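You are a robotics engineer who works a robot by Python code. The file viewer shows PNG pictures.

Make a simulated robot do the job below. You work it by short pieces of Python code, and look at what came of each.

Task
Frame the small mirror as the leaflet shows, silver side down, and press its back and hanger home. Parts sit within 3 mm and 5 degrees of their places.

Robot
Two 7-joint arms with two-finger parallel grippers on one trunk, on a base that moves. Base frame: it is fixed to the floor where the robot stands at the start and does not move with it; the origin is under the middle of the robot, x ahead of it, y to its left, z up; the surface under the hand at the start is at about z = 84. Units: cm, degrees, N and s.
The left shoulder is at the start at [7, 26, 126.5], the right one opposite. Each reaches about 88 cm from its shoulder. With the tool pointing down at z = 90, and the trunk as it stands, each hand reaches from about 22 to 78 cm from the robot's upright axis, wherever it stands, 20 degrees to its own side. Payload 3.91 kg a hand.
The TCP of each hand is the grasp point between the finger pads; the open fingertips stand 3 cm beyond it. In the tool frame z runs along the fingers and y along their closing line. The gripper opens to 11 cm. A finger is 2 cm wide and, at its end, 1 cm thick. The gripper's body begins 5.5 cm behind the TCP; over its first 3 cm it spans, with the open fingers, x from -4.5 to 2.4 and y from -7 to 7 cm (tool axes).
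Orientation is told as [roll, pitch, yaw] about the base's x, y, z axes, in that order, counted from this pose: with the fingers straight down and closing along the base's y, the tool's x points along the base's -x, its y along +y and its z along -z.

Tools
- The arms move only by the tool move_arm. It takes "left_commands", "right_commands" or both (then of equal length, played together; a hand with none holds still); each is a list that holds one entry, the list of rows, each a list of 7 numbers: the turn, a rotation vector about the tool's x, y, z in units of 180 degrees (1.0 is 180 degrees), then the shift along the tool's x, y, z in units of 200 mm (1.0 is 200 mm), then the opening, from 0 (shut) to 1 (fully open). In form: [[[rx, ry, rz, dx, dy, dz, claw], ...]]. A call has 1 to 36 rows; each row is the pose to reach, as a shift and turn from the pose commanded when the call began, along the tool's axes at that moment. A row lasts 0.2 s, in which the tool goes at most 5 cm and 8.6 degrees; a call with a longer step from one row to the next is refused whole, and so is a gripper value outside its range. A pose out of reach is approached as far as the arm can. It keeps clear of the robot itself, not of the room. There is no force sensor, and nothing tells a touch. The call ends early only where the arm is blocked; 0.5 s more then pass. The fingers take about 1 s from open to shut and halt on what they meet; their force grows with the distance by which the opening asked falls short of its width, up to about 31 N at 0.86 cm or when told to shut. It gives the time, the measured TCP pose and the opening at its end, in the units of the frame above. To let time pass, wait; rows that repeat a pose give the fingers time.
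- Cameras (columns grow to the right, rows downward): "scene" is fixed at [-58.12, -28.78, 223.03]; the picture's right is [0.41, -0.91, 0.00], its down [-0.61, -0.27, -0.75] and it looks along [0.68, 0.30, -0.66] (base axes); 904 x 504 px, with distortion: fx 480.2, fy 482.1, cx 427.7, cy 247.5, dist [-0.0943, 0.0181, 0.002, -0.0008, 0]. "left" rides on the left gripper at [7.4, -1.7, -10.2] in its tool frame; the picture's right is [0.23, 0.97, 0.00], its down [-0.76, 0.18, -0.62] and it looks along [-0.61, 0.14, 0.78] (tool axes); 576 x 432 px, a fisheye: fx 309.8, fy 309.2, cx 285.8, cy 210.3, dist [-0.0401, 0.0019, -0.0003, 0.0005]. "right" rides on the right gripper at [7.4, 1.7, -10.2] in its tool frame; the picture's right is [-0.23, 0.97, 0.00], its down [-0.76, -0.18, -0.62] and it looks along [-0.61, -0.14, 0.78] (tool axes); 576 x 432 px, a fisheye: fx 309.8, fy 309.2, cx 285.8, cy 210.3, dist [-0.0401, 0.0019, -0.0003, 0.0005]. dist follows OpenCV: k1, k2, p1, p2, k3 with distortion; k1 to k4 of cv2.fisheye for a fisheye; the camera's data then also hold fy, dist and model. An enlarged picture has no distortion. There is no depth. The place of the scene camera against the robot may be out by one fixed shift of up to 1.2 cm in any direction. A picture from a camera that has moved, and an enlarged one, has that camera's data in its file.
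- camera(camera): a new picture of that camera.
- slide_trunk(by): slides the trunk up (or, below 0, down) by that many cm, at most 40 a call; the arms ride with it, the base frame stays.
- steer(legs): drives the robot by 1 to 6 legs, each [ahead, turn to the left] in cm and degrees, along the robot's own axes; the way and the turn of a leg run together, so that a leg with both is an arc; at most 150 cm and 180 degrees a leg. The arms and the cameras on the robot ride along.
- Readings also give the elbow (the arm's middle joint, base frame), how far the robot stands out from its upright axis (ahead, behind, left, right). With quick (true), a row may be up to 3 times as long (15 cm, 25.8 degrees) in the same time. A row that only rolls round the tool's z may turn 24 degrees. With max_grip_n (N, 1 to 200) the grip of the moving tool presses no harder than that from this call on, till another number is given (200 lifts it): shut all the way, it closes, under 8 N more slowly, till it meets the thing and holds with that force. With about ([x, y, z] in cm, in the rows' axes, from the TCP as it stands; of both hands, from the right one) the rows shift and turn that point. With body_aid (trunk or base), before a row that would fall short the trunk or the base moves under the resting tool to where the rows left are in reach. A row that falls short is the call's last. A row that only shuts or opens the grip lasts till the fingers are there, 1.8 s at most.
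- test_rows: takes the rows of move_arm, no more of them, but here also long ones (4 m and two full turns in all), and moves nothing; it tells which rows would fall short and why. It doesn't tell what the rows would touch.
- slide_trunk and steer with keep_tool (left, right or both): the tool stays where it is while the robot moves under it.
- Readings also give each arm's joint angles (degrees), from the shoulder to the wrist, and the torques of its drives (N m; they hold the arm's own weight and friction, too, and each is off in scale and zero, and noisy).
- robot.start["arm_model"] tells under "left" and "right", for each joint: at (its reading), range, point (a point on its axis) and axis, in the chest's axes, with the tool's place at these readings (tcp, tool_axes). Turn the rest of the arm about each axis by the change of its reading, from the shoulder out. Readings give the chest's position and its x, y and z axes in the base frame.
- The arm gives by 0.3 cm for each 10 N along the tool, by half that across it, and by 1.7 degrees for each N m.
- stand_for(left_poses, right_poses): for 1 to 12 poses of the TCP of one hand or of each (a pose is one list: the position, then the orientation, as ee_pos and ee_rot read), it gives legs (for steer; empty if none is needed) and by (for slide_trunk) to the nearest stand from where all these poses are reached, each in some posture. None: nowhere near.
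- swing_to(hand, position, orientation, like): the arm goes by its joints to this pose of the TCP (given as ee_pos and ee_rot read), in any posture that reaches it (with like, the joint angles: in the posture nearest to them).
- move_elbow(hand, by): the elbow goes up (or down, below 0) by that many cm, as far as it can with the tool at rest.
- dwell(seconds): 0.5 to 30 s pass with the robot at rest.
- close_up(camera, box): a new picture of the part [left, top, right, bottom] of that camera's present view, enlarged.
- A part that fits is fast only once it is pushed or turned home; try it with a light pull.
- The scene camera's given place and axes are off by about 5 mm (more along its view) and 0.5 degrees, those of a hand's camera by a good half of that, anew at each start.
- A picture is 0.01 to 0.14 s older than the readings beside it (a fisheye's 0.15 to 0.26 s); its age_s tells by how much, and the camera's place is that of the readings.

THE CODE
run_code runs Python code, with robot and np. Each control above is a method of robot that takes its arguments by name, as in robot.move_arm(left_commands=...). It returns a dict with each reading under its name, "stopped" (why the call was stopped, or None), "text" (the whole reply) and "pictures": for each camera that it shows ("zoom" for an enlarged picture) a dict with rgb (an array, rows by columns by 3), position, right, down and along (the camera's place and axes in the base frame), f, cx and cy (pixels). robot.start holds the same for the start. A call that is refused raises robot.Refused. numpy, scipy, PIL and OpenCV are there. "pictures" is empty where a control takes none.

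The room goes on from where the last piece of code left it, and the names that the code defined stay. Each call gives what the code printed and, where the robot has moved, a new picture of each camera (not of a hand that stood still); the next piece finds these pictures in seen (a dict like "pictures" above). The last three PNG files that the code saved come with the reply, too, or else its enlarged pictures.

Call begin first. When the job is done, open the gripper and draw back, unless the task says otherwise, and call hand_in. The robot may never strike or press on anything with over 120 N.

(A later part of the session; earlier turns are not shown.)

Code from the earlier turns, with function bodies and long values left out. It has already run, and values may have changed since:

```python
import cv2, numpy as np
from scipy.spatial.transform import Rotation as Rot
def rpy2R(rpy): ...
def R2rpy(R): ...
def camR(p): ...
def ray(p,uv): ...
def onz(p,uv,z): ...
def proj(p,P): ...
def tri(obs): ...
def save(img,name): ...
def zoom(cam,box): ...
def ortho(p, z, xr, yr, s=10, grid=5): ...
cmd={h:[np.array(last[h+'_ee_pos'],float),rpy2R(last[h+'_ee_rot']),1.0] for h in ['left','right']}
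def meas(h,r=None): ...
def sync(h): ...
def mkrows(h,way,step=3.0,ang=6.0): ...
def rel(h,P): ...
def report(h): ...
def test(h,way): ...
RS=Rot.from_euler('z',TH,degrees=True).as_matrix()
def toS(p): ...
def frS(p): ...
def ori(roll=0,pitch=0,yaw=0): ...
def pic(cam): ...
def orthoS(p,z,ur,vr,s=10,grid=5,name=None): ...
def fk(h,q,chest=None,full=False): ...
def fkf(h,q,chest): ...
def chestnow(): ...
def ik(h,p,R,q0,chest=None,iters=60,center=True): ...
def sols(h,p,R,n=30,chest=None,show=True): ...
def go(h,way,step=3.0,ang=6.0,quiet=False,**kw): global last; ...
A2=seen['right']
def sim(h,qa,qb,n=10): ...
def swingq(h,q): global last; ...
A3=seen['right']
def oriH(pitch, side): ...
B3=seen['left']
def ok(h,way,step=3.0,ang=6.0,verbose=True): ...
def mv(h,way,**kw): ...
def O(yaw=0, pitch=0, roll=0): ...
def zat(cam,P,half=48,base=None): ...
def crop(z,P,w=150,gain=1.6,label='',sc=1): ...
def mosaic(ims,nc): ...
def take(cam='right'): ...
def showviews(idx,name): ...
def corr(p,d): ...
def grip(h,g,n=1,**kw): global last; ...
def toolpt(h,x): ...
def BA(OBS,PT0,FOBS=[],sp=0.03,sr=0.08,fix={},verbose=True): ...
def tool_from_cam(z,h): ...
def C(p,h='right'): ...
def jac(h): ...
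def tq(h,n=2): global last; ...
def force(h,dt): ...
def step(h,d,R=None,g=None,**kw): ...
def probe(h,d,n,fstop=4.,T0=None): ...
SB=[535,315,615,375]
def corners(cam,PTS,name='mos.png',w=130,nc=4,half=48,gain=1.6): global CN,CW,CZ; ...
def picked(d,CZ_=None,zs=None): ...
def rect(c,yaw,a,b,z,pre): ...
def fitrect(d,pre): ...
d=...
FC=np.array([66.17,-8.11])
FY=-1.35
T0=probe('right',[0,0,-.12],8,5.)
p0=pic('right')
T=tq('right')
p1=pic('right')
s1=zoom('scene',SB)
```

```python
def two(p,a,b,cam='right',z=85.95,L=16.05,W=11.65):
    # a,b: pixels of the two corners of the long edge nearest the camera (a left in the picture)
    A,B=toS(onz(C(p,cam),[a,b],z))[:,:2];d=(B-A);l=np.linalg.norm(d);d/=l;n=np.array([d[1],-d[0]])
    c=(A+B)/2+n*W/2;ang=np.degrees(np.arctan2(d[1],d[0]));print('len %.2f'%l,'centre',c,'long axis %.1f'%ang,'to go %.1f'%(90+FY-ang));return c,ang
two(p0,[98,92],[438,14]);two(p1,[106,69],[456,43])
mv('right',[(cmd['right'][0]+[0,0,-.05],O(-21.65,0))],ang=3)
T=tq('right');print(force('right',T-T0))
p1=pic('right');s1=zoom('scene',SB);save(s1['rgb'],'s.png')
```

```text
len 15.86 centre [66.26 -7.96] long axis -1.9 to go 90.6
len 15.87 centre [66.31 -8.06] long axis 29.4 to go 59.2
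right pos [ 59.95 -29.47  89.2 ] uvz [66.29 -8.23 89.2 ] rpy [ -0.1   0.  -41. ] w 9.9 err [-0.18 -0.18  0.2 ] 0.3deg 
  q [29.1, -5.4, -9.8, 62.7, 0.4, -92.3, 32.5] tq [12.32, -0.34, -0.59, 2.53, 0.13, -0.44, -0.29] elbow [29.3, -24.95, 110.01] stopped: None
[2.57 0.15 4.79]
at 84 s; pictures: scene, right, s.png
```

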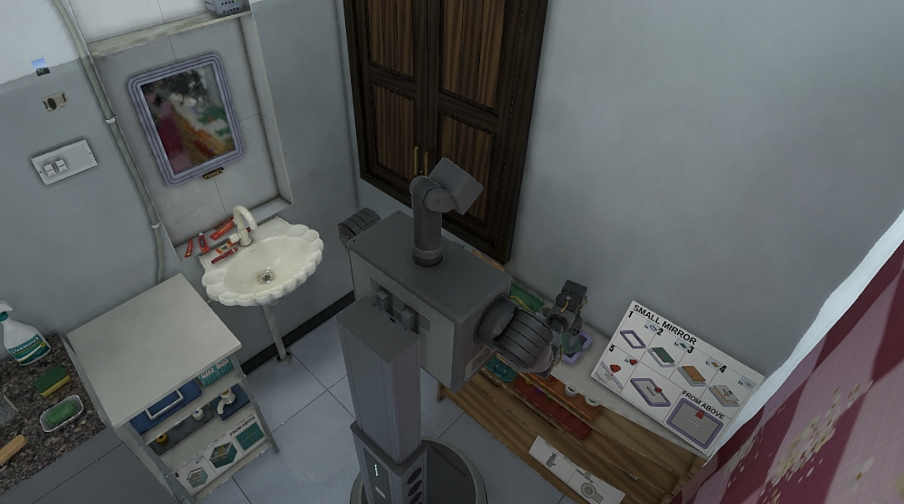

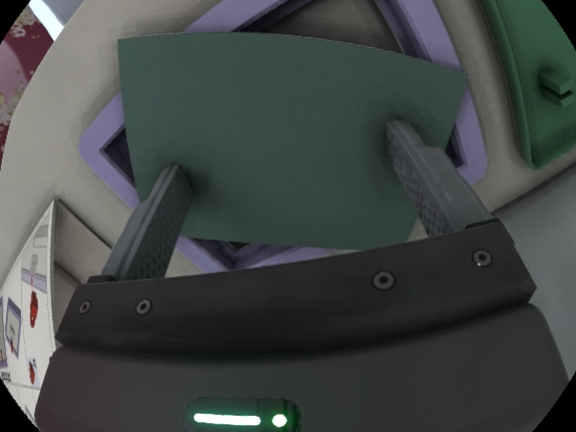

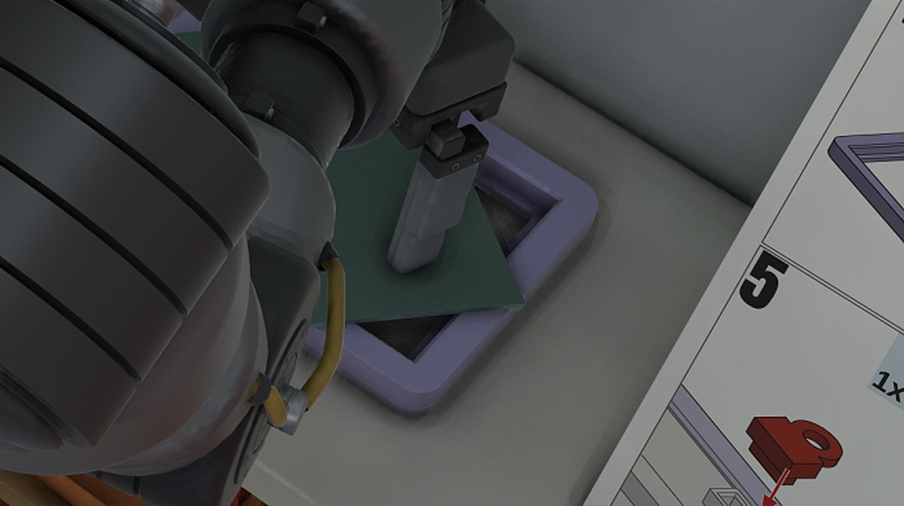

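```python
c,a=two(p1,[118,39],[467,73],z=85.8)
zc=cmd['right'][0][2]
go('right',[(cmd['right'][0]+[0,0,1.0],None)],step=.5,quiet=True)
y0=a-90-8
mv('right',[(frS([66.38,-8.0,90.2]),O(y0,0),1.0)])
last=robot.dwell(seconds=.5)
go('right',[(frS([66.38,-8.0,89.6]),None)],step=.3,quiet=True);T0=tq('right')
go('right',[(frS([66.38,-8.0,zc-.03]),None)],step=.2);print(force('right',tq('right')-T0))
togo=90+FY-a
mv('right',[(cmd['right'][0],O(y0+togo-10,0))],ang=3)
print(force('right',tq('right')-T0))
p1=pic('right');s1=zoom('scene',SB);save(s1['rgb'],'s.png')
```

```text
len 16.14 centre [66.47 -8.2 ] long axis 49.8 to go 38.8
right pos [ 59.89 -29.41  89.96] uvz [66.22 -8.19 89.96] rpy [  0.1   0.  -67.1] w 10.82 err [-0.22 -0.13 -0.24] 0.2deg 
  q [29.1, -6.0, -12.1, 64.1, 13.2, -93.9, 48.2] tq [16.27, 0.1, -0.07, 4.5, 0.22, -0.06, -0.18] elbow [29.3, -24.26, 110.22] stopped: None
right pos [ 59.91 -29.4   89.16] uvz [66.23 -8.18 89.16] rpy [  0.1  -0.1 -67. ] w 10.82 err [-0.2  -0.12  0.19] 0.3deg 
  q [29.3, -6.2, -11.8, 62.2, 13.0, -92.1, 48.0] tq [13.41, -1.1, -0.01, 2.87, 0.17, 0.62, -0.22] elbow [29.3, -24.5, 110.11] stopped: None
[-1.97 -1.13  6.98]
right pos [ 59.88 -29.4   89.16] uvz [66.2  -8.19 89.16] rpy [  0.    0.  -38.9] w 10.82 err [-0.23 -0.12  0.19] 0.4deg 
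  q [29.0, -5.4, -9.5, 62.7, -0.4, -92.4, 30.9] tq [13.37, 0.1, -0.29, 2.68, 0.08, 0.06, -0.42] elbow [29.53, -25.13, 110.12] stopped: None
[-1.56 -0.66  6.97]
at 94 s; pictures: scene, right, s.png
```

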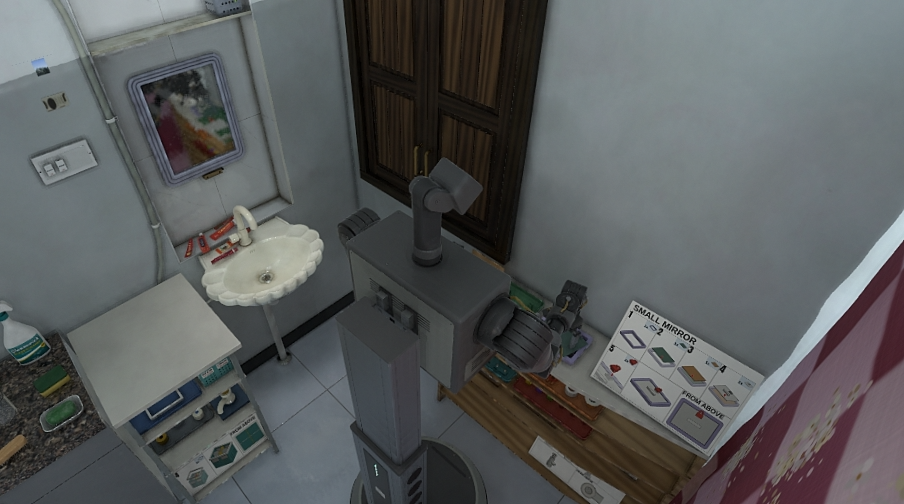

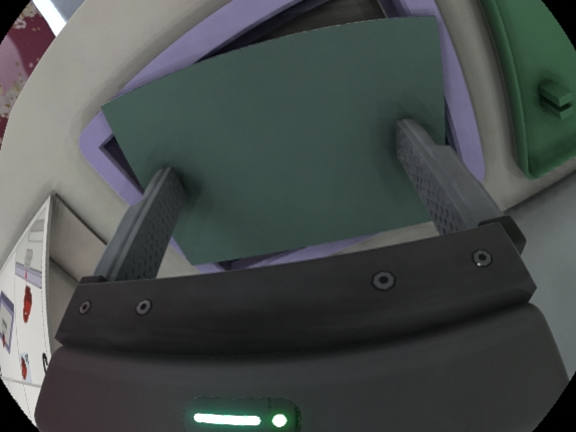

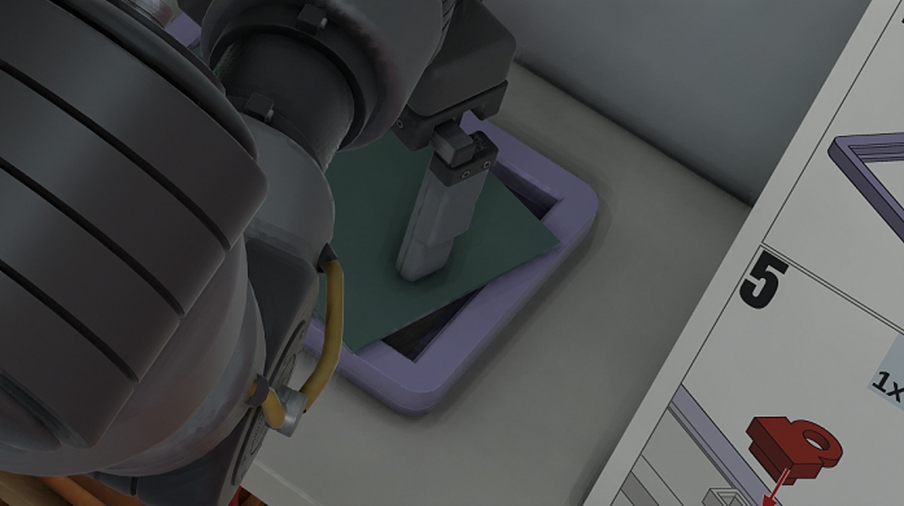

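```python
c,a=two(p1,[101,107],[436,16],z=85.85)
togo=90+FY-a;y0=R2rpy(RS.T@cmd['right'][1])[2]
mv('right',[(cmd['right'][0],O(y0+(togo-7)*1.15,0))],ang=2)
print(force('right',tq('right')-T0))
PTS={**rect(FC,FY,12.2,16.62,85.6,'f'),**rect(FC,FY-7,11.65,16.05,85.85,'m')}
C5=corners('right',PTS)
```

```text
len 16.19 centre [66.53 -8.04] long axis 72.2 to go 16.4
right pos [ 59.93 -29.4   89.16] uvz [66.25 -8.17 89.16] rpy [ -0.1  -0.2 -27.9] w 10.75 err [-0.18 -0.12  0.19] 0.3deg 
  q [29.0, -5.1, -8.8, 62.9, -5.5, -92.1, 24.4] tq [12.43, 0.65, -0.17, 2.67, -0.03, -0.29, -0.49] elbow [29.32, -25.2, 109.78] stopped: None
[0.89 0.34 6.19]
at 96 s; pictures: scene, right, mos.png
```

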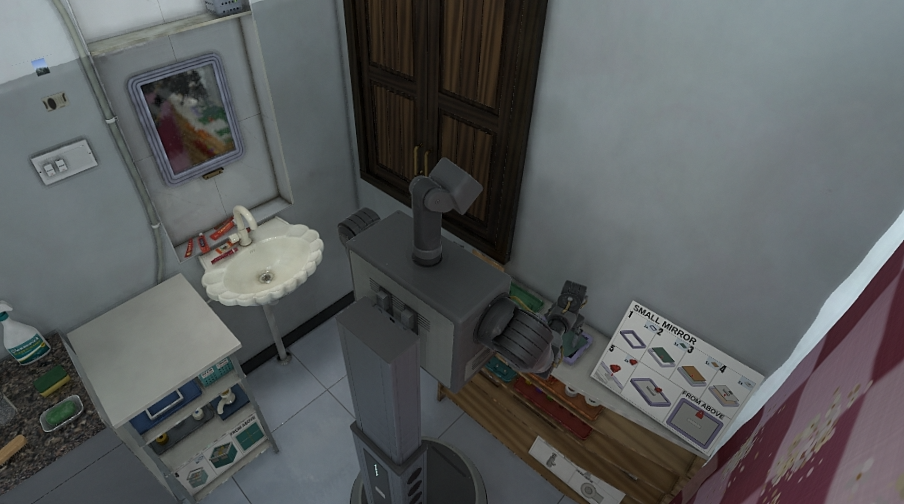

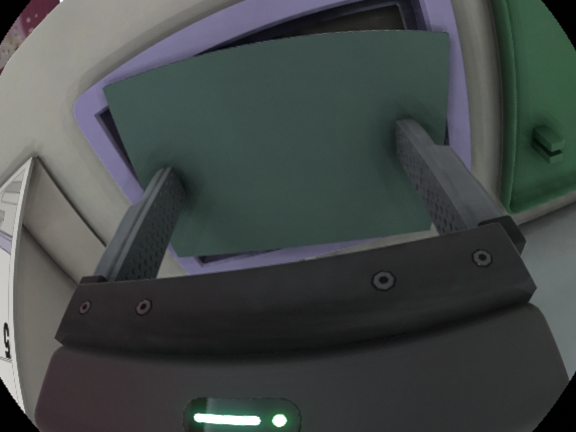

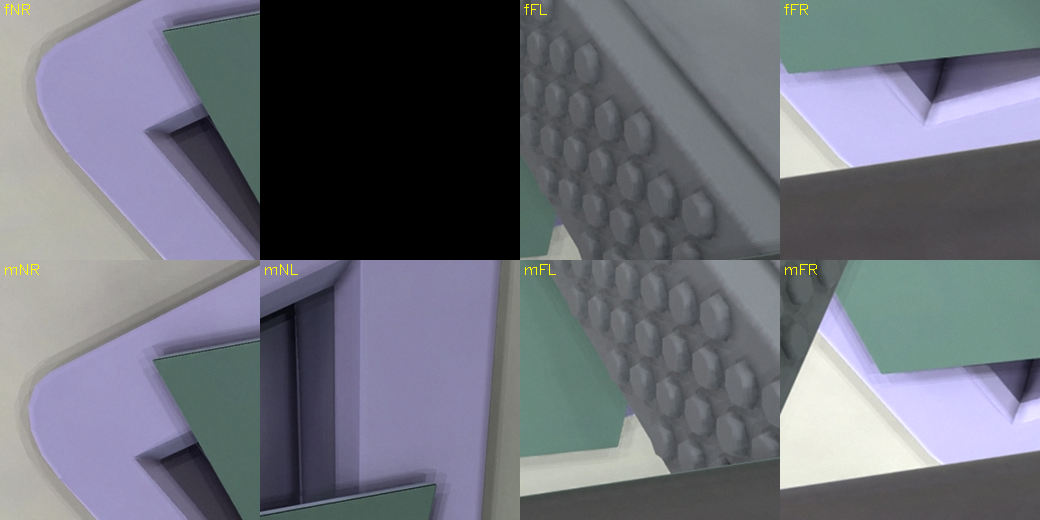

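```python
d=picked({'mNR':(153,361),'mNL':(436,485),'mFL':(618,446),'mFR':(882,373)},zs=85.85);fitrect(d,'m');print(d)
print(picked({'fNR':(144,130),'fFR':(927,125),'mNL':(360,400)},zs=85.55))
print(toS(tool_from_cam(pic('right'),'right')[0]))
```

```text
m centre [66.55 -7.97] size 11.64 x 16.10 yaw -12.89 -12.95
{'mNR': array([ 59.08, -14.53,  85.85]), 'mNL': array([62.68,  1.18, 85.85]), 'mFL': array([74.03, -1.43, 85.85]), 'mFR': array([ 70.42, -17.11,  85.85])}
{'fNR': array([ 59.98, -16.1 ,  85.55]), 'fFR': array([ 72.16, -16.31,  85.55]), 'mNL': array([61.61,  0.51, 85.55])}
[66.26 -8.03 89.07]
at 96 s; pictures: none, as the robot has not moved
```

```python
y0=R2rpy(RS.T@cmd['right'][1])[2]
go('right',[(cmd['right'][0]+frS([-.35,.07,-.1]),None)],step=.2)
mv('right',[(cmd['right'][0],O(y0+9,0))],ang=3)
print(force('right',tq('right')-T0))
PTS={**rect(FC,FY,12.2,16.62,85.55,'f'),**rect(FC,FY-6,11.65,16.05,85.85,'m')}
C5=corners('right',PTS)
```

```text
right pos [ 59.76 -29.1   89.23] uvz [65.99 -7.94 89.23] rpy [  0.   -0.1 -27.6] w 10.76 err [-0.04 -0.    0.36] 0.1deg 
  q [28.7, -5.2, -8.8, 63.4, -5.6, -92.5, 24.2] tq [10.33, 0.67, -0.05, 1.78, 0.15, -0.68, -0.25] elbow [28.82, -25.0, 109.88] stopped: None
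right pos [ 59.66 -29.13  89.17] uvz [65.91 -8.   89.17] rpy [ -0.1  -0.2 -19.1] w 10.76 err [-0.14 -0.03  0.3 ] 0.5deg 
  q [28.6, -5.0, -8.1, 63.6, -9.7, -92.5, 19.0] tq [11.78, 0.77, -0.15, 2.24, 0.02, 0.01, -0.59] elbow [29.13, -25.44, 109.67] stopped: None
[-0.63  0.1   8.6 ]
at 99 s; pictures: scene, right, mos.png
```

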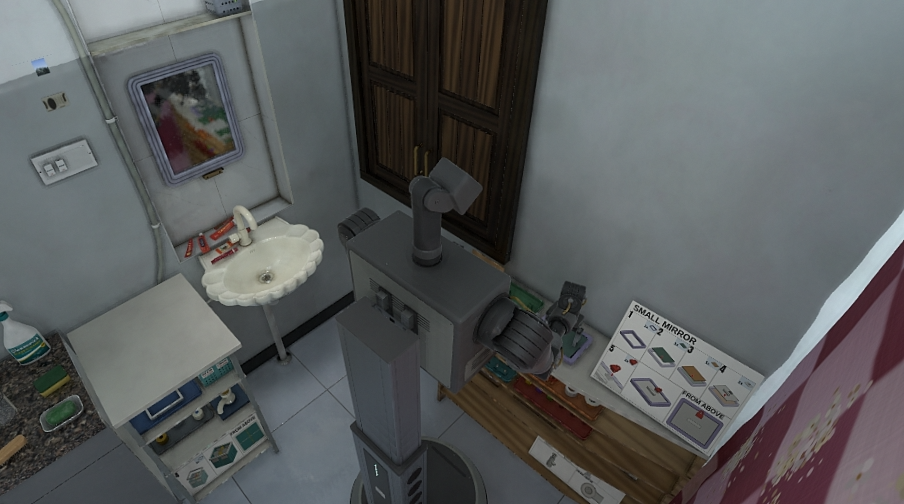

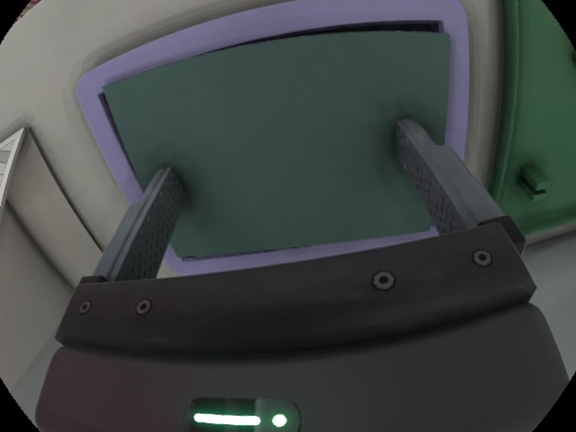

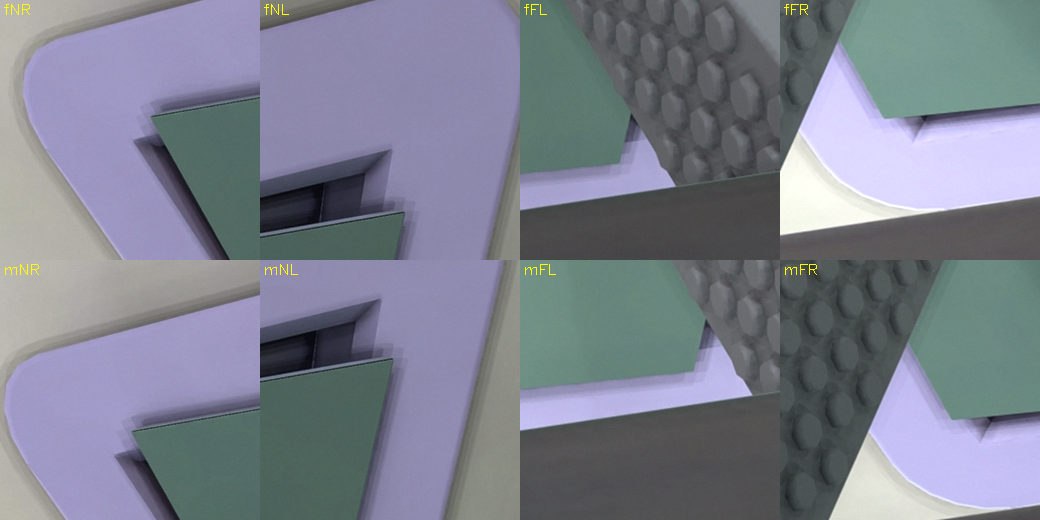

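```python
d=picked({'mNR':(131,433),'mNL':(393,360),'mFL':(693,371),'mFR':(952,419)},zs=85.85);fitrect(d,'m');print(d)
f=picked({'fNR':(133,140),'fNL':(393,150),'fFR':(912,143)},zs=85.55);f['fFL']=f['fNL']+f['fFR']-f['fNR'];fitrect(f,'f');print(f)
```

```text
m centre [66.31 -8.01] size 11.74 x 16.23 yaw -4.25 -4.35
{'mNR': array([ 59.85, -15.67,  85.85]), 'mNL': array([61.07,  0.52, 85.85]), 'mFL': array([72.79, -0.36, 85.85]), 'mFR': array([ 71.54, -16.53,  85.85])}
f centre [66.4 -8.1] size 12.29 x 16.77 yaw -1.36 -1.27
{'fNR': array([ 60.07, -16.34,  85.55]), 'fNL': array([60.44,  0.42, 85.55]), 'fFR': array([ 72.36, -16.63,  85.55]), 'fFL': array([72.73,  0.13, 85.55])}
at 99 s; pictures: none, as the robot has not moved
```

```python
y0=R2rpy(RS.T@cmd['right'][1])[2]
go('right',[(cmd['right'][0]+frS([.08,-.08,0]),O(y0+1.5,0))],step=.2,ang=.5)
print(force('right',tq('right')-T0))
go('right',[(cmd['right'][0],O(y0+2.7,0))],step=.2,ang=.4)
print(force('right',tq('right')-T0))
C5=corners('right',PTS)
```

```text
right pos [ 59.67 -29.24  89.23] uvz [65.95 -8.11 89.23] rpy [  0.    0.1 -17.6] w 10.77 err [-0.18 -0.04  0.36] 0.5deg 
  q [28.9, -5.0, -7.9, 63.0, -10.4, -92.5, 18.1] tq [11.52, 1.2, 0.03, 2.46, 0.0, -0.18, -0.54] elbow [29.22, -25.43, 109.95] stopped: None
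[0.21 0.88 7.87]
right pos [ 59.71 -29.32  88.58] uvz [66.02 -8.17 88.58] rpy [  0.    0.1 -15.7] w 10.77 err [-0.14 -0.12 -0.29] 0.3deg 
  q [28.8, -4.8, -7.9, 62.6, -11.2, -91.8, 16.9] tq [15.49, 0.27, 0.07, 4.94, 0.26, 0.0, -0.24] elbow [29.0, -25.48, 109.96] stopped: None
[-0.2   0.2   0.24]
at 103 s; pictures: scene, right, mos.png
```

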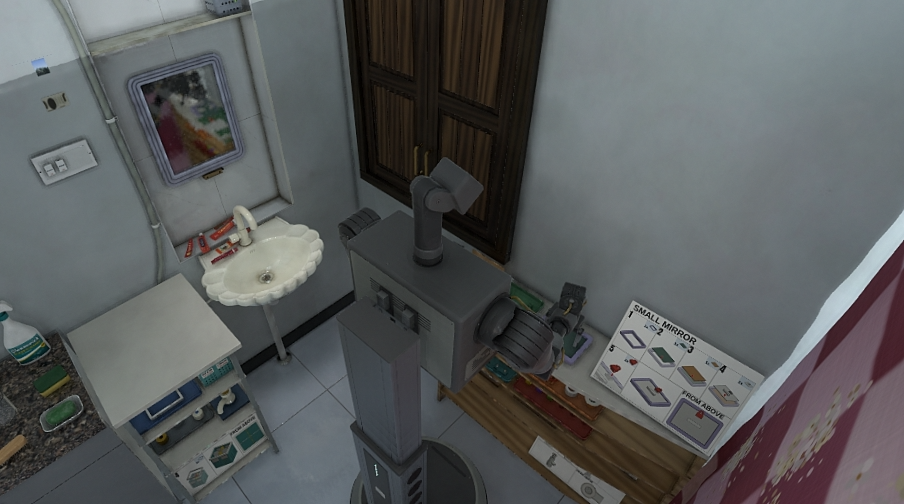

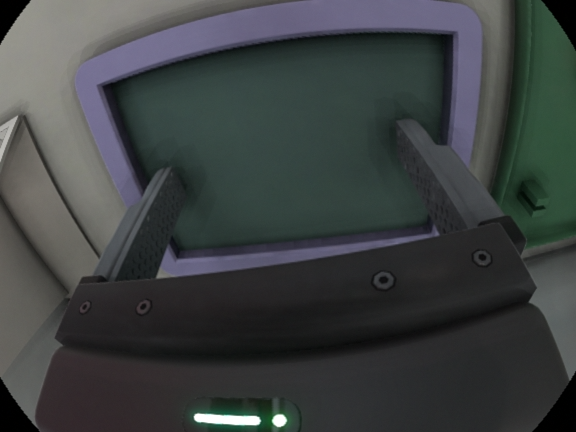

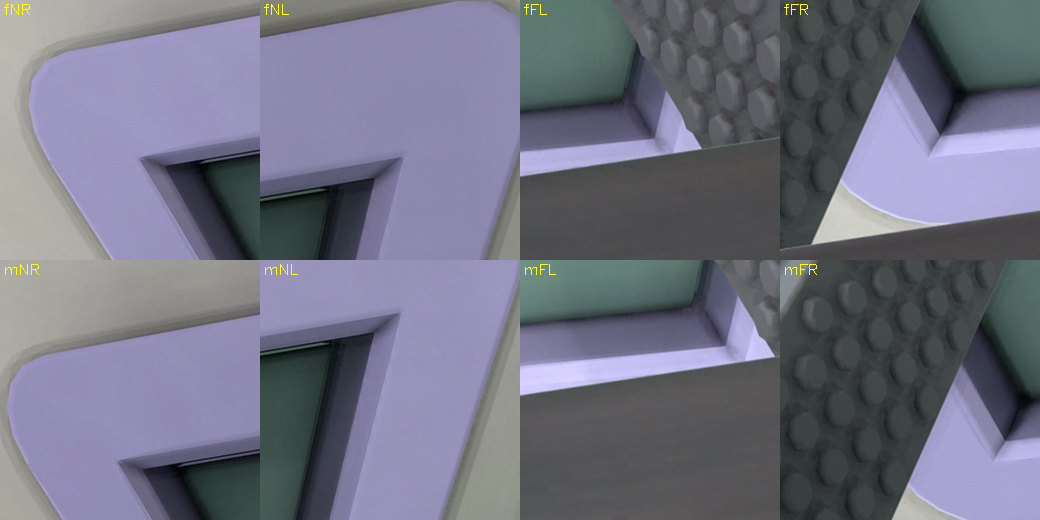

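```python
T0=probe('right',[0,0,-.15],10,3.)
report('right')
go('right',[(cmd['right'][0]+[0,0,2],None)],step=1,quiet=True)
mv('right',[(frS([65,-8,93]),O(0,0))])
```

```text
cmd [66.11 -8.01 88.72] meas [65.85 -8.1  88.45] F [0.  0.1 0.1] dT [ 0.   0.   0.2 -0.1 -0.  -0.  -0. ]
cmd [66.11 -8.01 88.57] meas [66.   -8.09 88.38] F [ 0.1 -0.2  0.3] dT [-0.  -0.1 -0.  -0.2 -0.  -0.  -0. ]
cmd [66.11 -8.01 88.42] meas [65.89 -8.15 88.3 ] F [ 0.1 -0.1  0.1] dT [ 0.  -0.1  0.  -0.1 -0.  -0.   0. ]
cmd [66.11 -8.01 88.27] meas [65.88 -8.25 88.15] F [0.1 0.3 0. ] dT [-0.2  0.2  0.1  0.   0.  -0.  -0. ]
cmd [66.11 -8.01 88.12] meas [65.98 -8.13 88.11] F [-0.   0.1  0.1] dT [ 0.   0.1  0.  -0.1 -0.  -0.  -0. ]
cmd [66.11 -8.01 87.97] meas [65.99 -8.12 88.11] F [-1.2 -0.3  3.7] dT [-1.2  0.1 -0.1 -1.   0.   0.2 -0. ]
right pos [ 59.7  -29.27  88.11] uvz [65.99 -8.12 88.11] rpy [  0.    0.  -15.6] w 10.77 err [-0.15 -0.07  0.14] 0.3deg 
  q [29.1, -4.7, -8.2, 60.8, -11.1, -90.2, 16.9] tq [14.61, 0.11, -0.14, 3.81, 0.32, 0.23, -0.17] elbow [29.31, -25.24, 109.98] stopped: None
right pos [ 58.6  -28.91  92.83] uvz [64.83 -8.14 92.83] rpy [  0.1  -0.1 -18.9] w 10.77 err [-0.2  -0.08 -0.17] 0.2deg 
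  q [26.6, -5.6, -6.9, 73.5, -10.3, -100.7, 18.5] tq [15.74, -0.25, -0.37, 4.42, 0.29, -0.12, -0.18] elbow [27.95, -24.49, 109.17] stopped: None
at 115 s; pictures: scene, right
```

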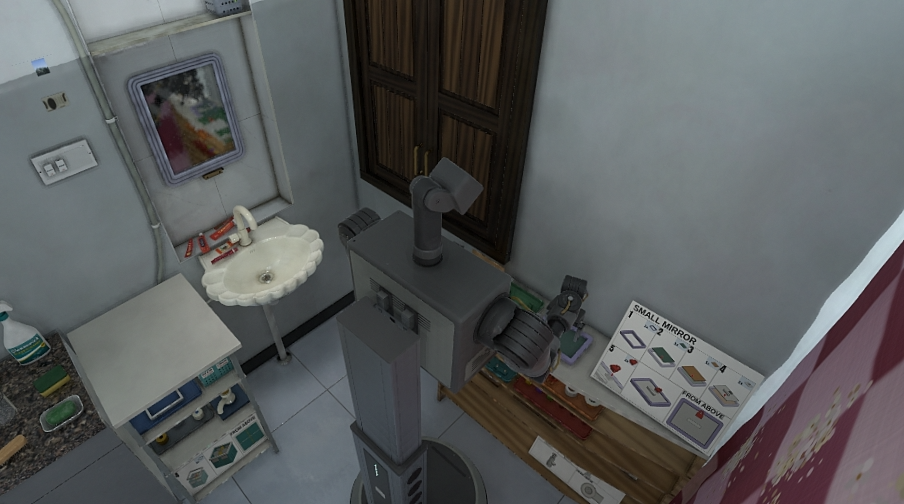

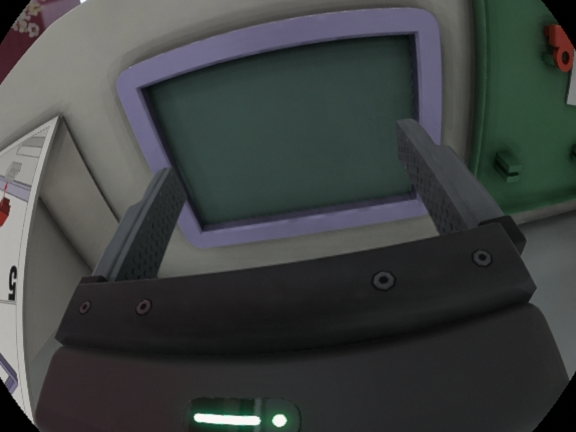

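```python
if mv('right',[(frS([59,-10,99]),O(-20,28))]):
    last=robot.steer(legs=[[0,38]]);sync('left');sync('right');report('right');report('left');print(toS(last['chest position']),last['robot x, y, heading'],last['stopped'])
```

```text
right pos [ 52.33 -28.8   98.89] uvz [ 58.87 -10.09  98.89] rpy [ 10.  -25.9 -41.2] w 10.77 err [-0.15 -0.04 -0.11] 0.4deg 
  q [8.5, 6.6, -18.9, 111.3, -6.6, -91.2, 46.2] tq [9.97, 1.68, 1.17, 4.49, 0.47, 0.5, -0.21] elbow [15.09, -27.98, 104.44] stopped: None
right pos [64.27  4.71 98.91] uvz [59.19 25.48 98.91] rpy [ 10.1 -25.9  -2.8] w 10.77 err [0. 0. 0.] 0.0deg 
  q [8.6, 6.6, -18.9, 111.3, -6.5, -91.2, 46.2] tq [9.8, 1.29, 1.08, 4.98, 0.57, 0.53, -0.21] elbow [34.39, -17.8, 104.42] stopped: None
left pos [ 48.1   42.58 105.87] uvz [ 31.52  55.98 105.87] rpy [  0.3 -48.1  19. ] w 11.02 err [0. 0. 0.] 0.0deg 
  q [5.0, -6.0, -18.6, 128.7, 83.7, -72.8, -73.4] tq [10.1, -4.16, 2.0, 5.14, -0.89, 0.02, -0.02] elbow [15.3, 29.31, 104.11] stopped: None
[  7.95   7.88 141.26] [9.88, 5.21, 19.2] None
at 119 s; pictures: scene, right, left
```

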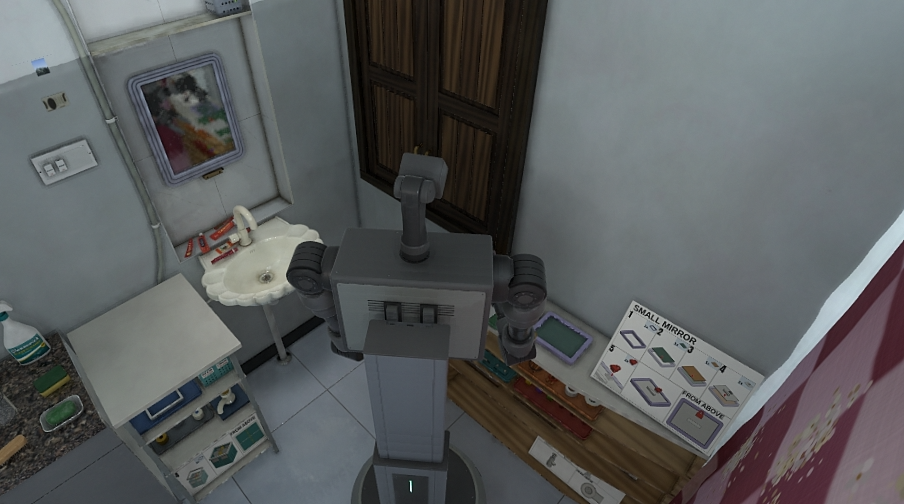

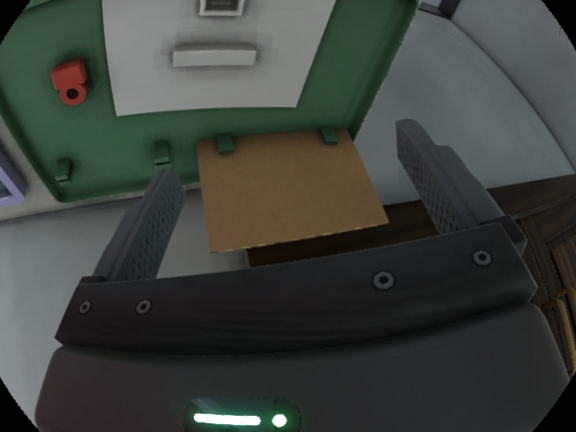

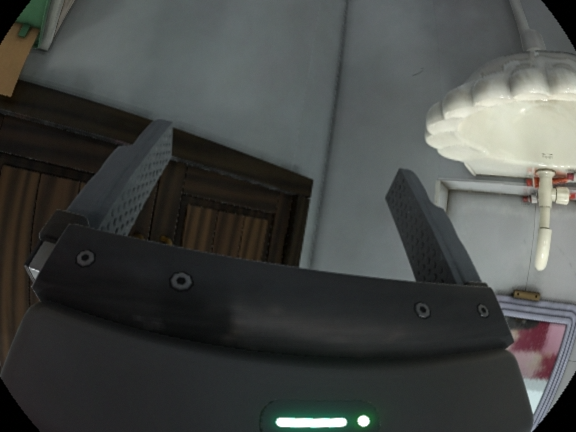

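```python
b=pic('right');Cb=C(b)
def guess(p,uv,z): return toS(onz(p,uv,z)[0])
PT2={'cTR':[71.5,22.1,95.5],'cTL':[71.6,38.3,95.5],'cBR':guess(Cb,[197,142],84.5),'cBL':guess(Cb,[347,129],84.5),'bFR':guess(Cb,[116,115],84.6),'bFL':guess(Cb,[297,106],84.6),'cab':[78,24.5,95.5],'han':guess(Cb,[70,80],86)}
print(PT2)
W1=corners('right',PT2)
for P,o in [([64,26,101],(-90,10)),([64,26,101],(90,10)),([70.6,30,97.5],(-90,8)),([70.6,30,97.5],(90,8)),([70,30,102],(-90,12)),([70,30,102],(90,12))]:
    print(P,o,ok('right',[(frS([60,25,101]),O(o[0],30)),(frS(P),O(*o))]))
```

```text
{'cTR': [71.5, 22.1, 95.5], 'cTL': [71.6, 38.3, 95.5], 'cBR': array([71.03, 22.38, 84.5 ]), 'cBL': array([71.15, 38.02, 84.5 ]), 'bFR': array([65.88, 15.64, 84.6 ]), 'bFL': array([67.42, 31.65, 84.6 ]), 'cab': [78, 24.5, 95.5], 'han': array([60.37, 13.45, 86.  ])}
[64, 26, 101] (-90, 10) True
17 right hand would fall short: row 10, 11, 12, 13, 14, 15, 16, 17 (row 10: the arm would meet the robot's body; short by 0.2 cm and 6.0 degrees; another posture of the arm reaches the last pose; with body_aid the robot looks for a place from which the rows are in reach)
[64, 26, 101] (90, 10) False
[70.6, 30, 97.5] (-90, 8) True
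18 right hand would fall short: row 10, 11, 12, 13, 14, 15, 16, 17, 18 (row 10: the arm would meet the robot's body; short by 0.2 cm and 6.0 degrees; another posture of the arm reaches the last pose; with body_aid the robot looks for a place from which the rows are in reach)
[70.6, 30, 97.5] (90, 8) False
[70, 30, 102] (-90, 12) True
17 right hand would fall short: row 10, 11, 12, 13, 14, 15, 16, 17 (row 10: the arm would meet the robot's body; short by 0.2 cm and 6.0 degrees; another posture of the arm reaches the last pose; with body_aid the robot looks for a place from which the rows are in reach)
[70, 30, 102] (90, 12) False
at 119 s; pictures: scene, mos.png
```

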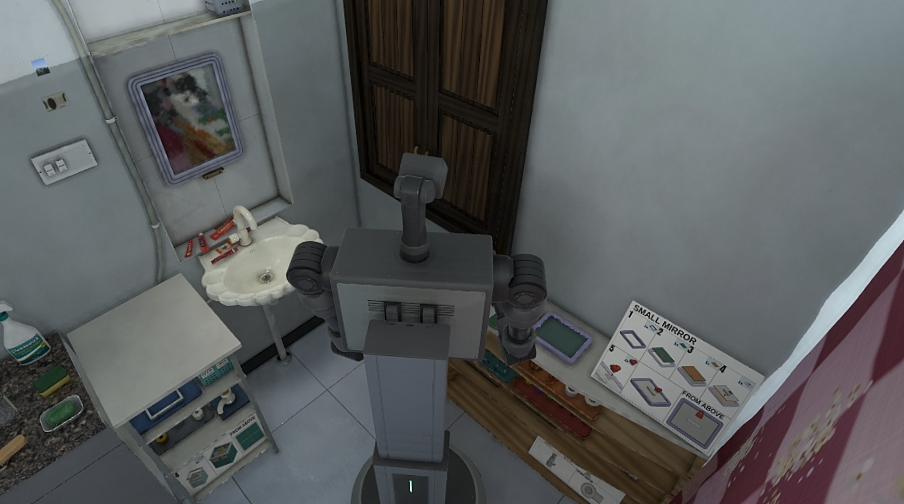

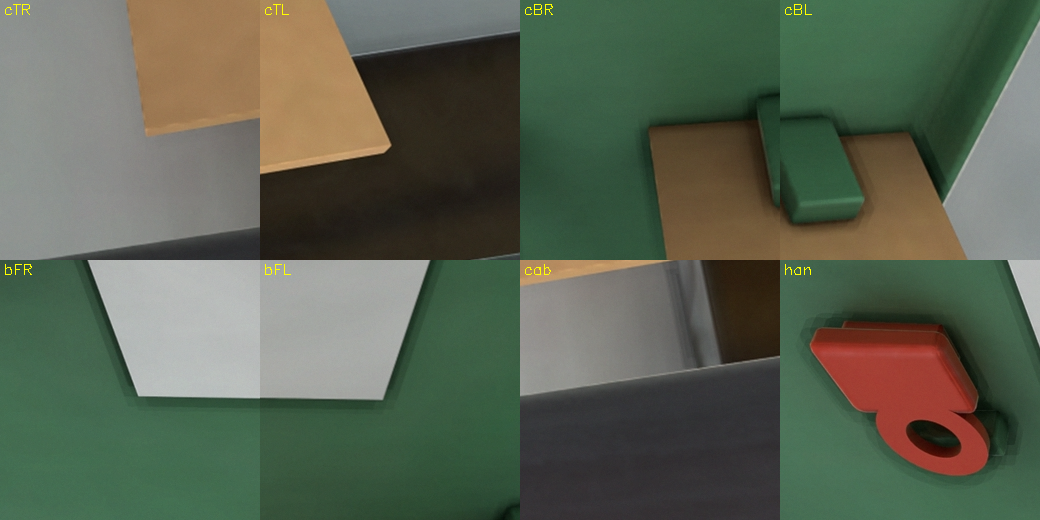

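```python
W1p={'cTR':(144,128),'cTL':(391,146),'cBR':(650,127),'cBL':(909,133),'bFR':(138,396),'bFL':(383,400)}
mv('right',[(frS([60,25,102]),O(-90,30)),(frS([63,36,102]),O(-90,12))])
last=robot.dwell(seconds=.5)
W2=corners('right',PT2)
```

```text
right pos [ 71.29  13.6  101.79] uvz [ 62.92  36.18 101.79] rpy [  11.7   -0.1 -109.4] w 10.77 err [-0.02  0.2  -0.21] 0.4deg 
  q [36.3, -1.6, -34.2, 77.9, 25.9, -107.2, 134.0] tq [16.72, -0.07, 1.68, 4.78, 0.53, 0.24, -0.09] elbow [47.46, -6.78, 112.32] stopped: None
at 125 s; pictures: scene, right, mos.png
```

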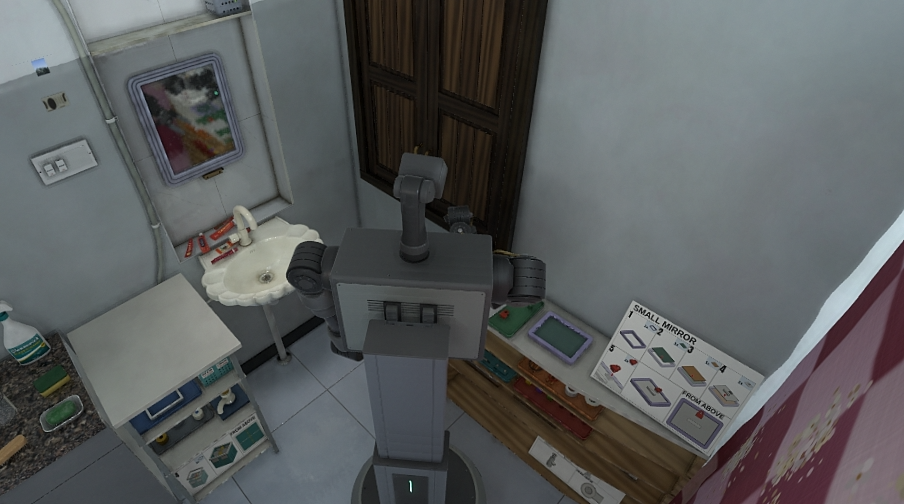

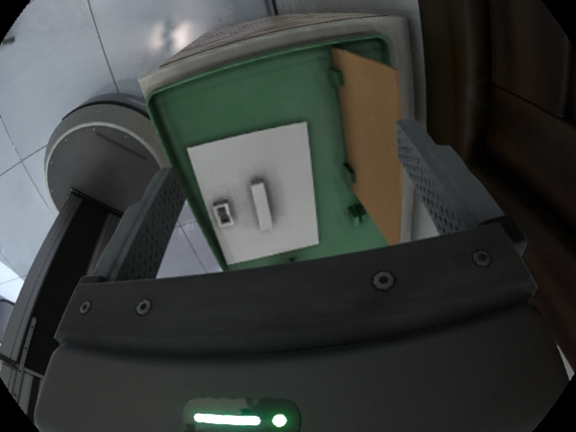

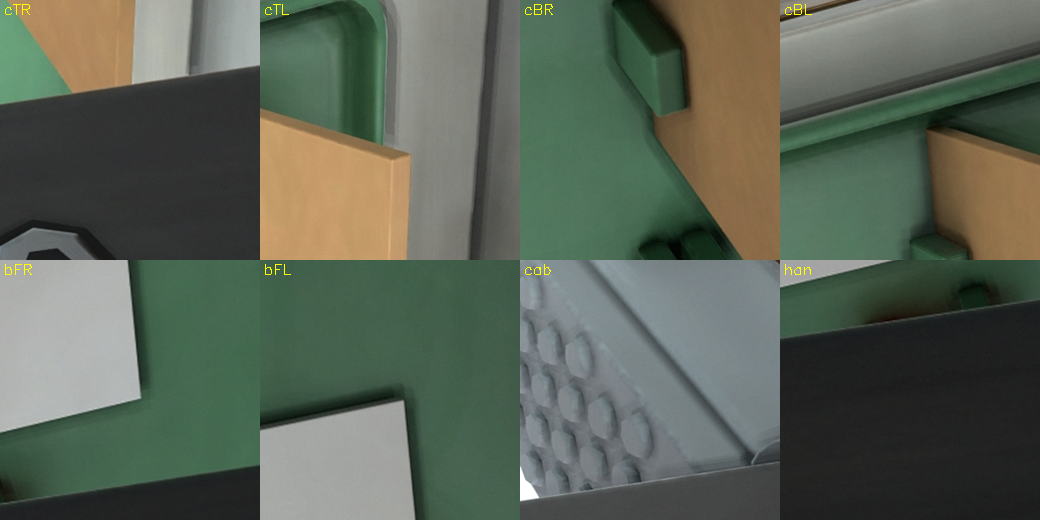

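```python
W2p={'cTL':(392,160),'cBR':(654,135),'cBL':(927,130),'bFR':(140,399),'bFL':(404,401)}
def ob(W,d,k,w=260):
    z,o,_=W[k];x,y=d[k];return C(z,z['cam']),[x%w+o[0],y%w+o[1]]
Q={}
for k in W2p: Q[k]=T_=None;X,e=tri([ob(W1,W1p,k),ob(W2,W2p,k)]);Q[k]=toS(X);print(k,Q[k],e)
p,uv=ob(W1,W1p,'cTR');Q['cTR']=toS(onz(p,uv,Q['cTL'][2])[0]);print(Q['cTR'],np.linalg.norm(Q['cTR']-Q['cTL']))
cur=pic('right')
def line2(p,uv):
    R2=Rot.from_euler('z',FY,degrees=True).as_matrix()
    o=toS(p['position'])@R2;d=toS(ray(p,uv)[0])@R2;return o[[0,2]],d[[0,2]]
def x2(a,b):
    t=np.linalg.solve(np.c_[a[1],-b[1]],b[0]-a[0]);return a[0]+t[0]*a[1]
la=line2(*ob(W1,{'cTL':(400,50)},'cTL'))
print('cab bottom edge u,z (frame-aligned)',x2(la,line2(C(cur),[425,90])))
print('card top in same axes',(Q['cTL']@Rot.from_euler('z',FY,degrees=True).as_matrix()))
zc_=zoom('right',[380,0,576,196]);save(np.clip(zc_['rgb']*2.5,0,255).astype(np.uint8),'z.png')
zs_=zoom('scene',[420,190,540,270]);save(np.clip(zs_['rgb']*2.,0,255).astype(np.uint8),'s.png')
```

```text
cTL [71.35 38.06 95.85] [0.03, 0.03]
cBR [70.99 22.31 84.46] [0.08, 0.08]
cBL [71.36 38.04 84.48] [0.07, 0.07]
bFR [66.   15.64 84.72] [0.08, 0.08]
bFL [67.54 31.5  84.74] [0.07, 0.07]
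[70.78 22.29 95.85] 15.773002387366414
cab bottom edge u,z (frame-aligned) [75.57 91.59]
card top in same axes [70.43 39.73 95.85]
at 125 s; pictures: z.png, s.png
```

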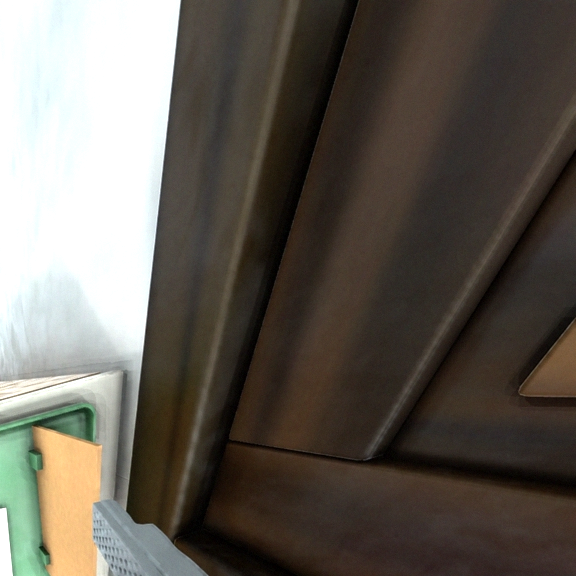

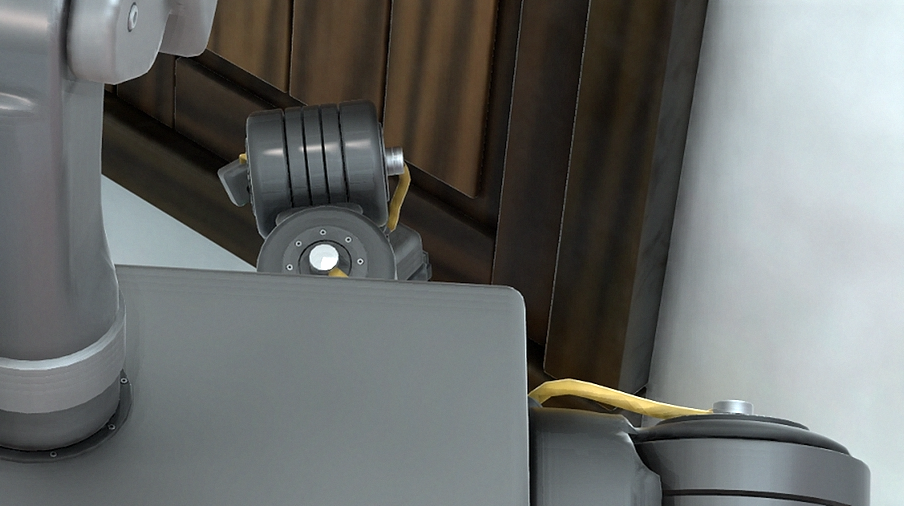

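```python
R2=Rot.from_euler('z',FY,degrees=True).as_matrix()
def onu(p,uv,u):
    o=toS(p['position'])@R2;d=toS(ray(p,uv)[0])@R2;return o+d*(u-o[0])/d[0],o
for u in [75.6,78.9]:
    print(u,'W1',onu(*ob(W1,{'cab':(720,355)},'cab'),u))
    print(u,'A3',onu(C(A3),[211,270],u),onu(C(A3),[183,170],u)[0])
    print(u,'B3',onu(B3,[196,245],u),onu(B3,[225,90],u)[0])
    print(u,'A2',onu(C(A2),[293,240],u),onu(C(A2),[304,223],u)[0])
    print(u,'scene',onu(zs_,[648,390],u)[0],onu(zs_,[620,385],u)[0])
print('card',Q['cTR']@R2,Q['cTL']@R2,Q['cBR']@R2,Q['cBL']@R2)
print('shelf back edge',toS(onz(*ob(W2,{'cTR':(190,40)},'cTR'),84.0))@R2,toS(onz(*ob(W2,{'cTL':(478,130)},'cTL'),84.0))@R2)
```

```text
75.6 W1 (array([75.6 , 27.41, 95.69]), array([ 48.45,  23.78, 104.64]))
75.6 A3 (array([ 75.6 ,  26.17, 109.49]), array([ 39.65,  12.49, 103.58])) [75.6  26.17 96.57]
75.6 B3 (array([ 75.6 ,  27.77, 113.74]), array([ 42.6 ,  31.31, 106.72])) [75.6  27.6  96.49]
75.6 A2 (array([75.6 , 24.87, 97.96]), array([ 45.47,   3.94, 135.66])) [75.6  27.44 91.93]
75.6 scene [ 75.6   25.51 100.01] [75.6  27.52 99.16]
78.9 W1 (array([78.9 , 27.85, 94.6 ]), array([ 48.45,  23.78, 104.64]))
78.9 A3 (array([ 78.9 ,  27.42, 110.03]), array([ 39.65,  12.49, 103.58])) [78.9  27.43 95.93]
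78.9 B3 (array([ 78.9 ,  27.42, 114.44]), array([ 42.6 ,  31.31, 106.72])) [78.9  27.23 95.47]
78.9 A2 (array([78.9 , 27.16, 93.83]), array([ 45.47,   3.94, 135.66])) [78.9  30.01 87.14]
78.9 scene [78.9  27.51 96.63] [78.9  29.58 95.75]
card [70.23 23.95 95.85] [70.43 39.73 95.85] [70.44 23.97 84.46] [70.44 39.71 84.48]
shelf back edge [[79.37 12.31 84.  ]] [[79.29 36.4  84.  ]]
at 125 s; pictures: none, as the robot has not moved
```

```python
# from here on the shelf axes are those of the picture frame
FC=(np.r_[FC,0]@R2)[:2];Q={k:v@R2 for k,v in Q.items()}
TH=-19.1+FY;RS=Rot.from_euler('z',TH,degrees=True).as_matrix();FY=0.
print(FC,Q)
def Og(pitch,roll=22): # camera on the left, fingers lean left by roll in the plate's plane, plate pitched about v
    return RS@Rot.from_euler('y',-pitch,degrees=True).as_matrix()@Rot.from_euler('x',roll,degrees=True).as_matrix()@rpy2R([0,0,-90])
def tip2tcp(tip,R): return frS(tip)-3*R[:,2]
Rg=Og(2.5);print(RS.T@Rg)
def body(p,R):
    out={}
    for nm,(xs,ys,zs) in {'rail':((-4.5,2.4),(-7,7),(-5.5,-8.5)),'housing':((-4.5,4.5),(-7,7),(-8.5,-13)),'cam':((5,9.8),(-.7,4.1),(-8,-12.5))}.items():
        out[nm]=toS(np.array([p+R@[x,y,z] for x in xs for y in ys for z in zs]))
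    return out
for tip in [[70.2,26,94.2],[70.0,25.2,98]]:
    for k,v in body(tip2tcp(tip,Rg),Rg).items(): print(tip,k,'umax %.1f vmax %.1f'%(v[:,0].max(),v[:,1].max()))
mv('right',[(tip2tcp([63,24.5,99.5],Og(8)),Og(8),.3),(tip2tcp([68.5,25,98.5],Og(4)),Og(4),.3)],step=2)
```

```text
[66.34 -6.55] {'cTL': array([70.43, 39.73, 95.85]), 'cBR': array([70.44, 23.97, 84.46]), 'cBL': array([70.44, 39.71, 84.48]), 'bFR': array([65.61, 17.19, 84.72]), 'bFL': array([66.78, 33.08, 84.74]), 'cTR': array([70.23, 23.95, 95.85])}
[[-0.02  1.    0.04]
 [ 0.93  0.    0.37]
 [ 0.37  0.04 -0.93]]
[70.2, 26, 94.2] rail umax 76.9 vmax 25.0
[70.2, 26, 94.2] housing umax 76.8 vmax 25.9
[70.2, 26, 94.2] cam umax 73.8 vmax 31.0
[70.0, 25.2, 98] rail umax 76.7 vmax 24.2
[70.0, 25.2, 98] housing umax 76.6 vmax 25.1
[70.0, 25.2, 98] cam umax 73.6 vmax 30.2
right pos [ 72.21  -1.47 101.3 ] uvz [ 68.17  23.85 101.3 ] rpy [   4.3   21.9 -108.8] w 3.23 err [-0.13  0.02  0.03] 0.1deg 
  q [22.4, -5.1, 7.4, 97.5, 32.2, -106.0, 92.7] tq [14.31, 1.66, -1.19, 4.39, -0.06, 0.12, -0.15] elbow [40.18, -8.69, 107.68] stopped: None
at 128 s; pictures: scene, right
```

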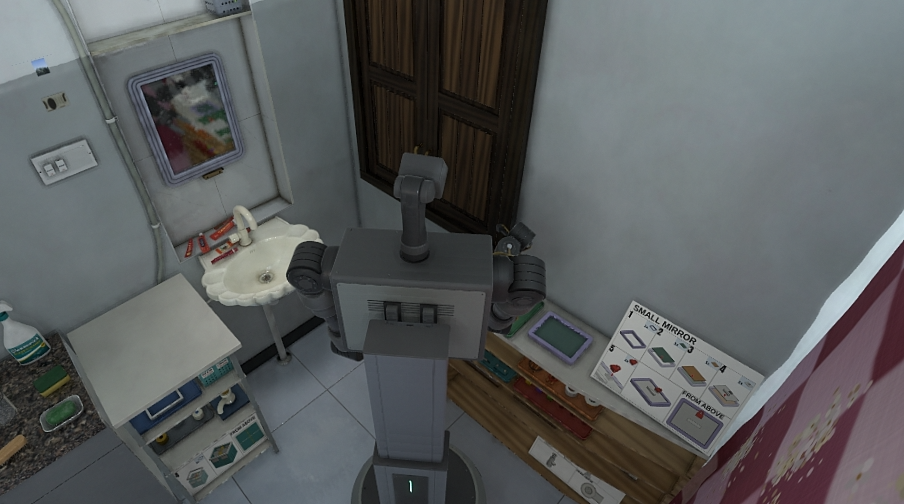

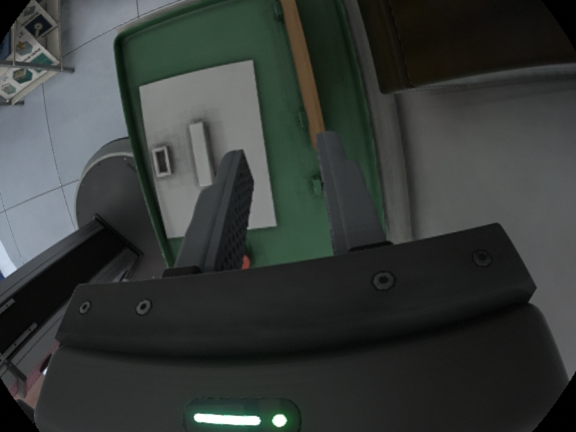

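```python
last=robot.dwell(seconds=.5)
cur=pic('right');print('cam',toS(C(cur)['position']))
def onv(p,uv,v):
    o=toS(p['position']);d=toS(ray(p,uv)[0]);return o+d*(v-o[1])/d[1]
print('cab corner',onv(C(cur),[382,93],27.45),onv(C(cur),[410,87],27.45),onv(C(cur),[570,60],27.45))
zz=zoom('right',[240,10,400,170]);im=np.clip(zz['rgb']*1.8,0,255).astype(np.uint8).copy()
for P in [[70.3,24,95.85],[70.55,24,95.85],[70.3,30,95.85],[70.55,30,95.85],[70.44,24,84.46],[70.44,30,84.46]]:
    cv2.circle(im,tuple(int(a) for a in proj(C(zz),frS(P))[0]),2,(255,0,255),-1)
save(im,'z.png')
```

```text
cam [ 69.18  26.59 112.94]
cab corner [75.27 27.45 93.44] [75.85 27.45 96.98] [ 76.03  27.45 108.03]
at 128 s; pictures: scene, z.png
```

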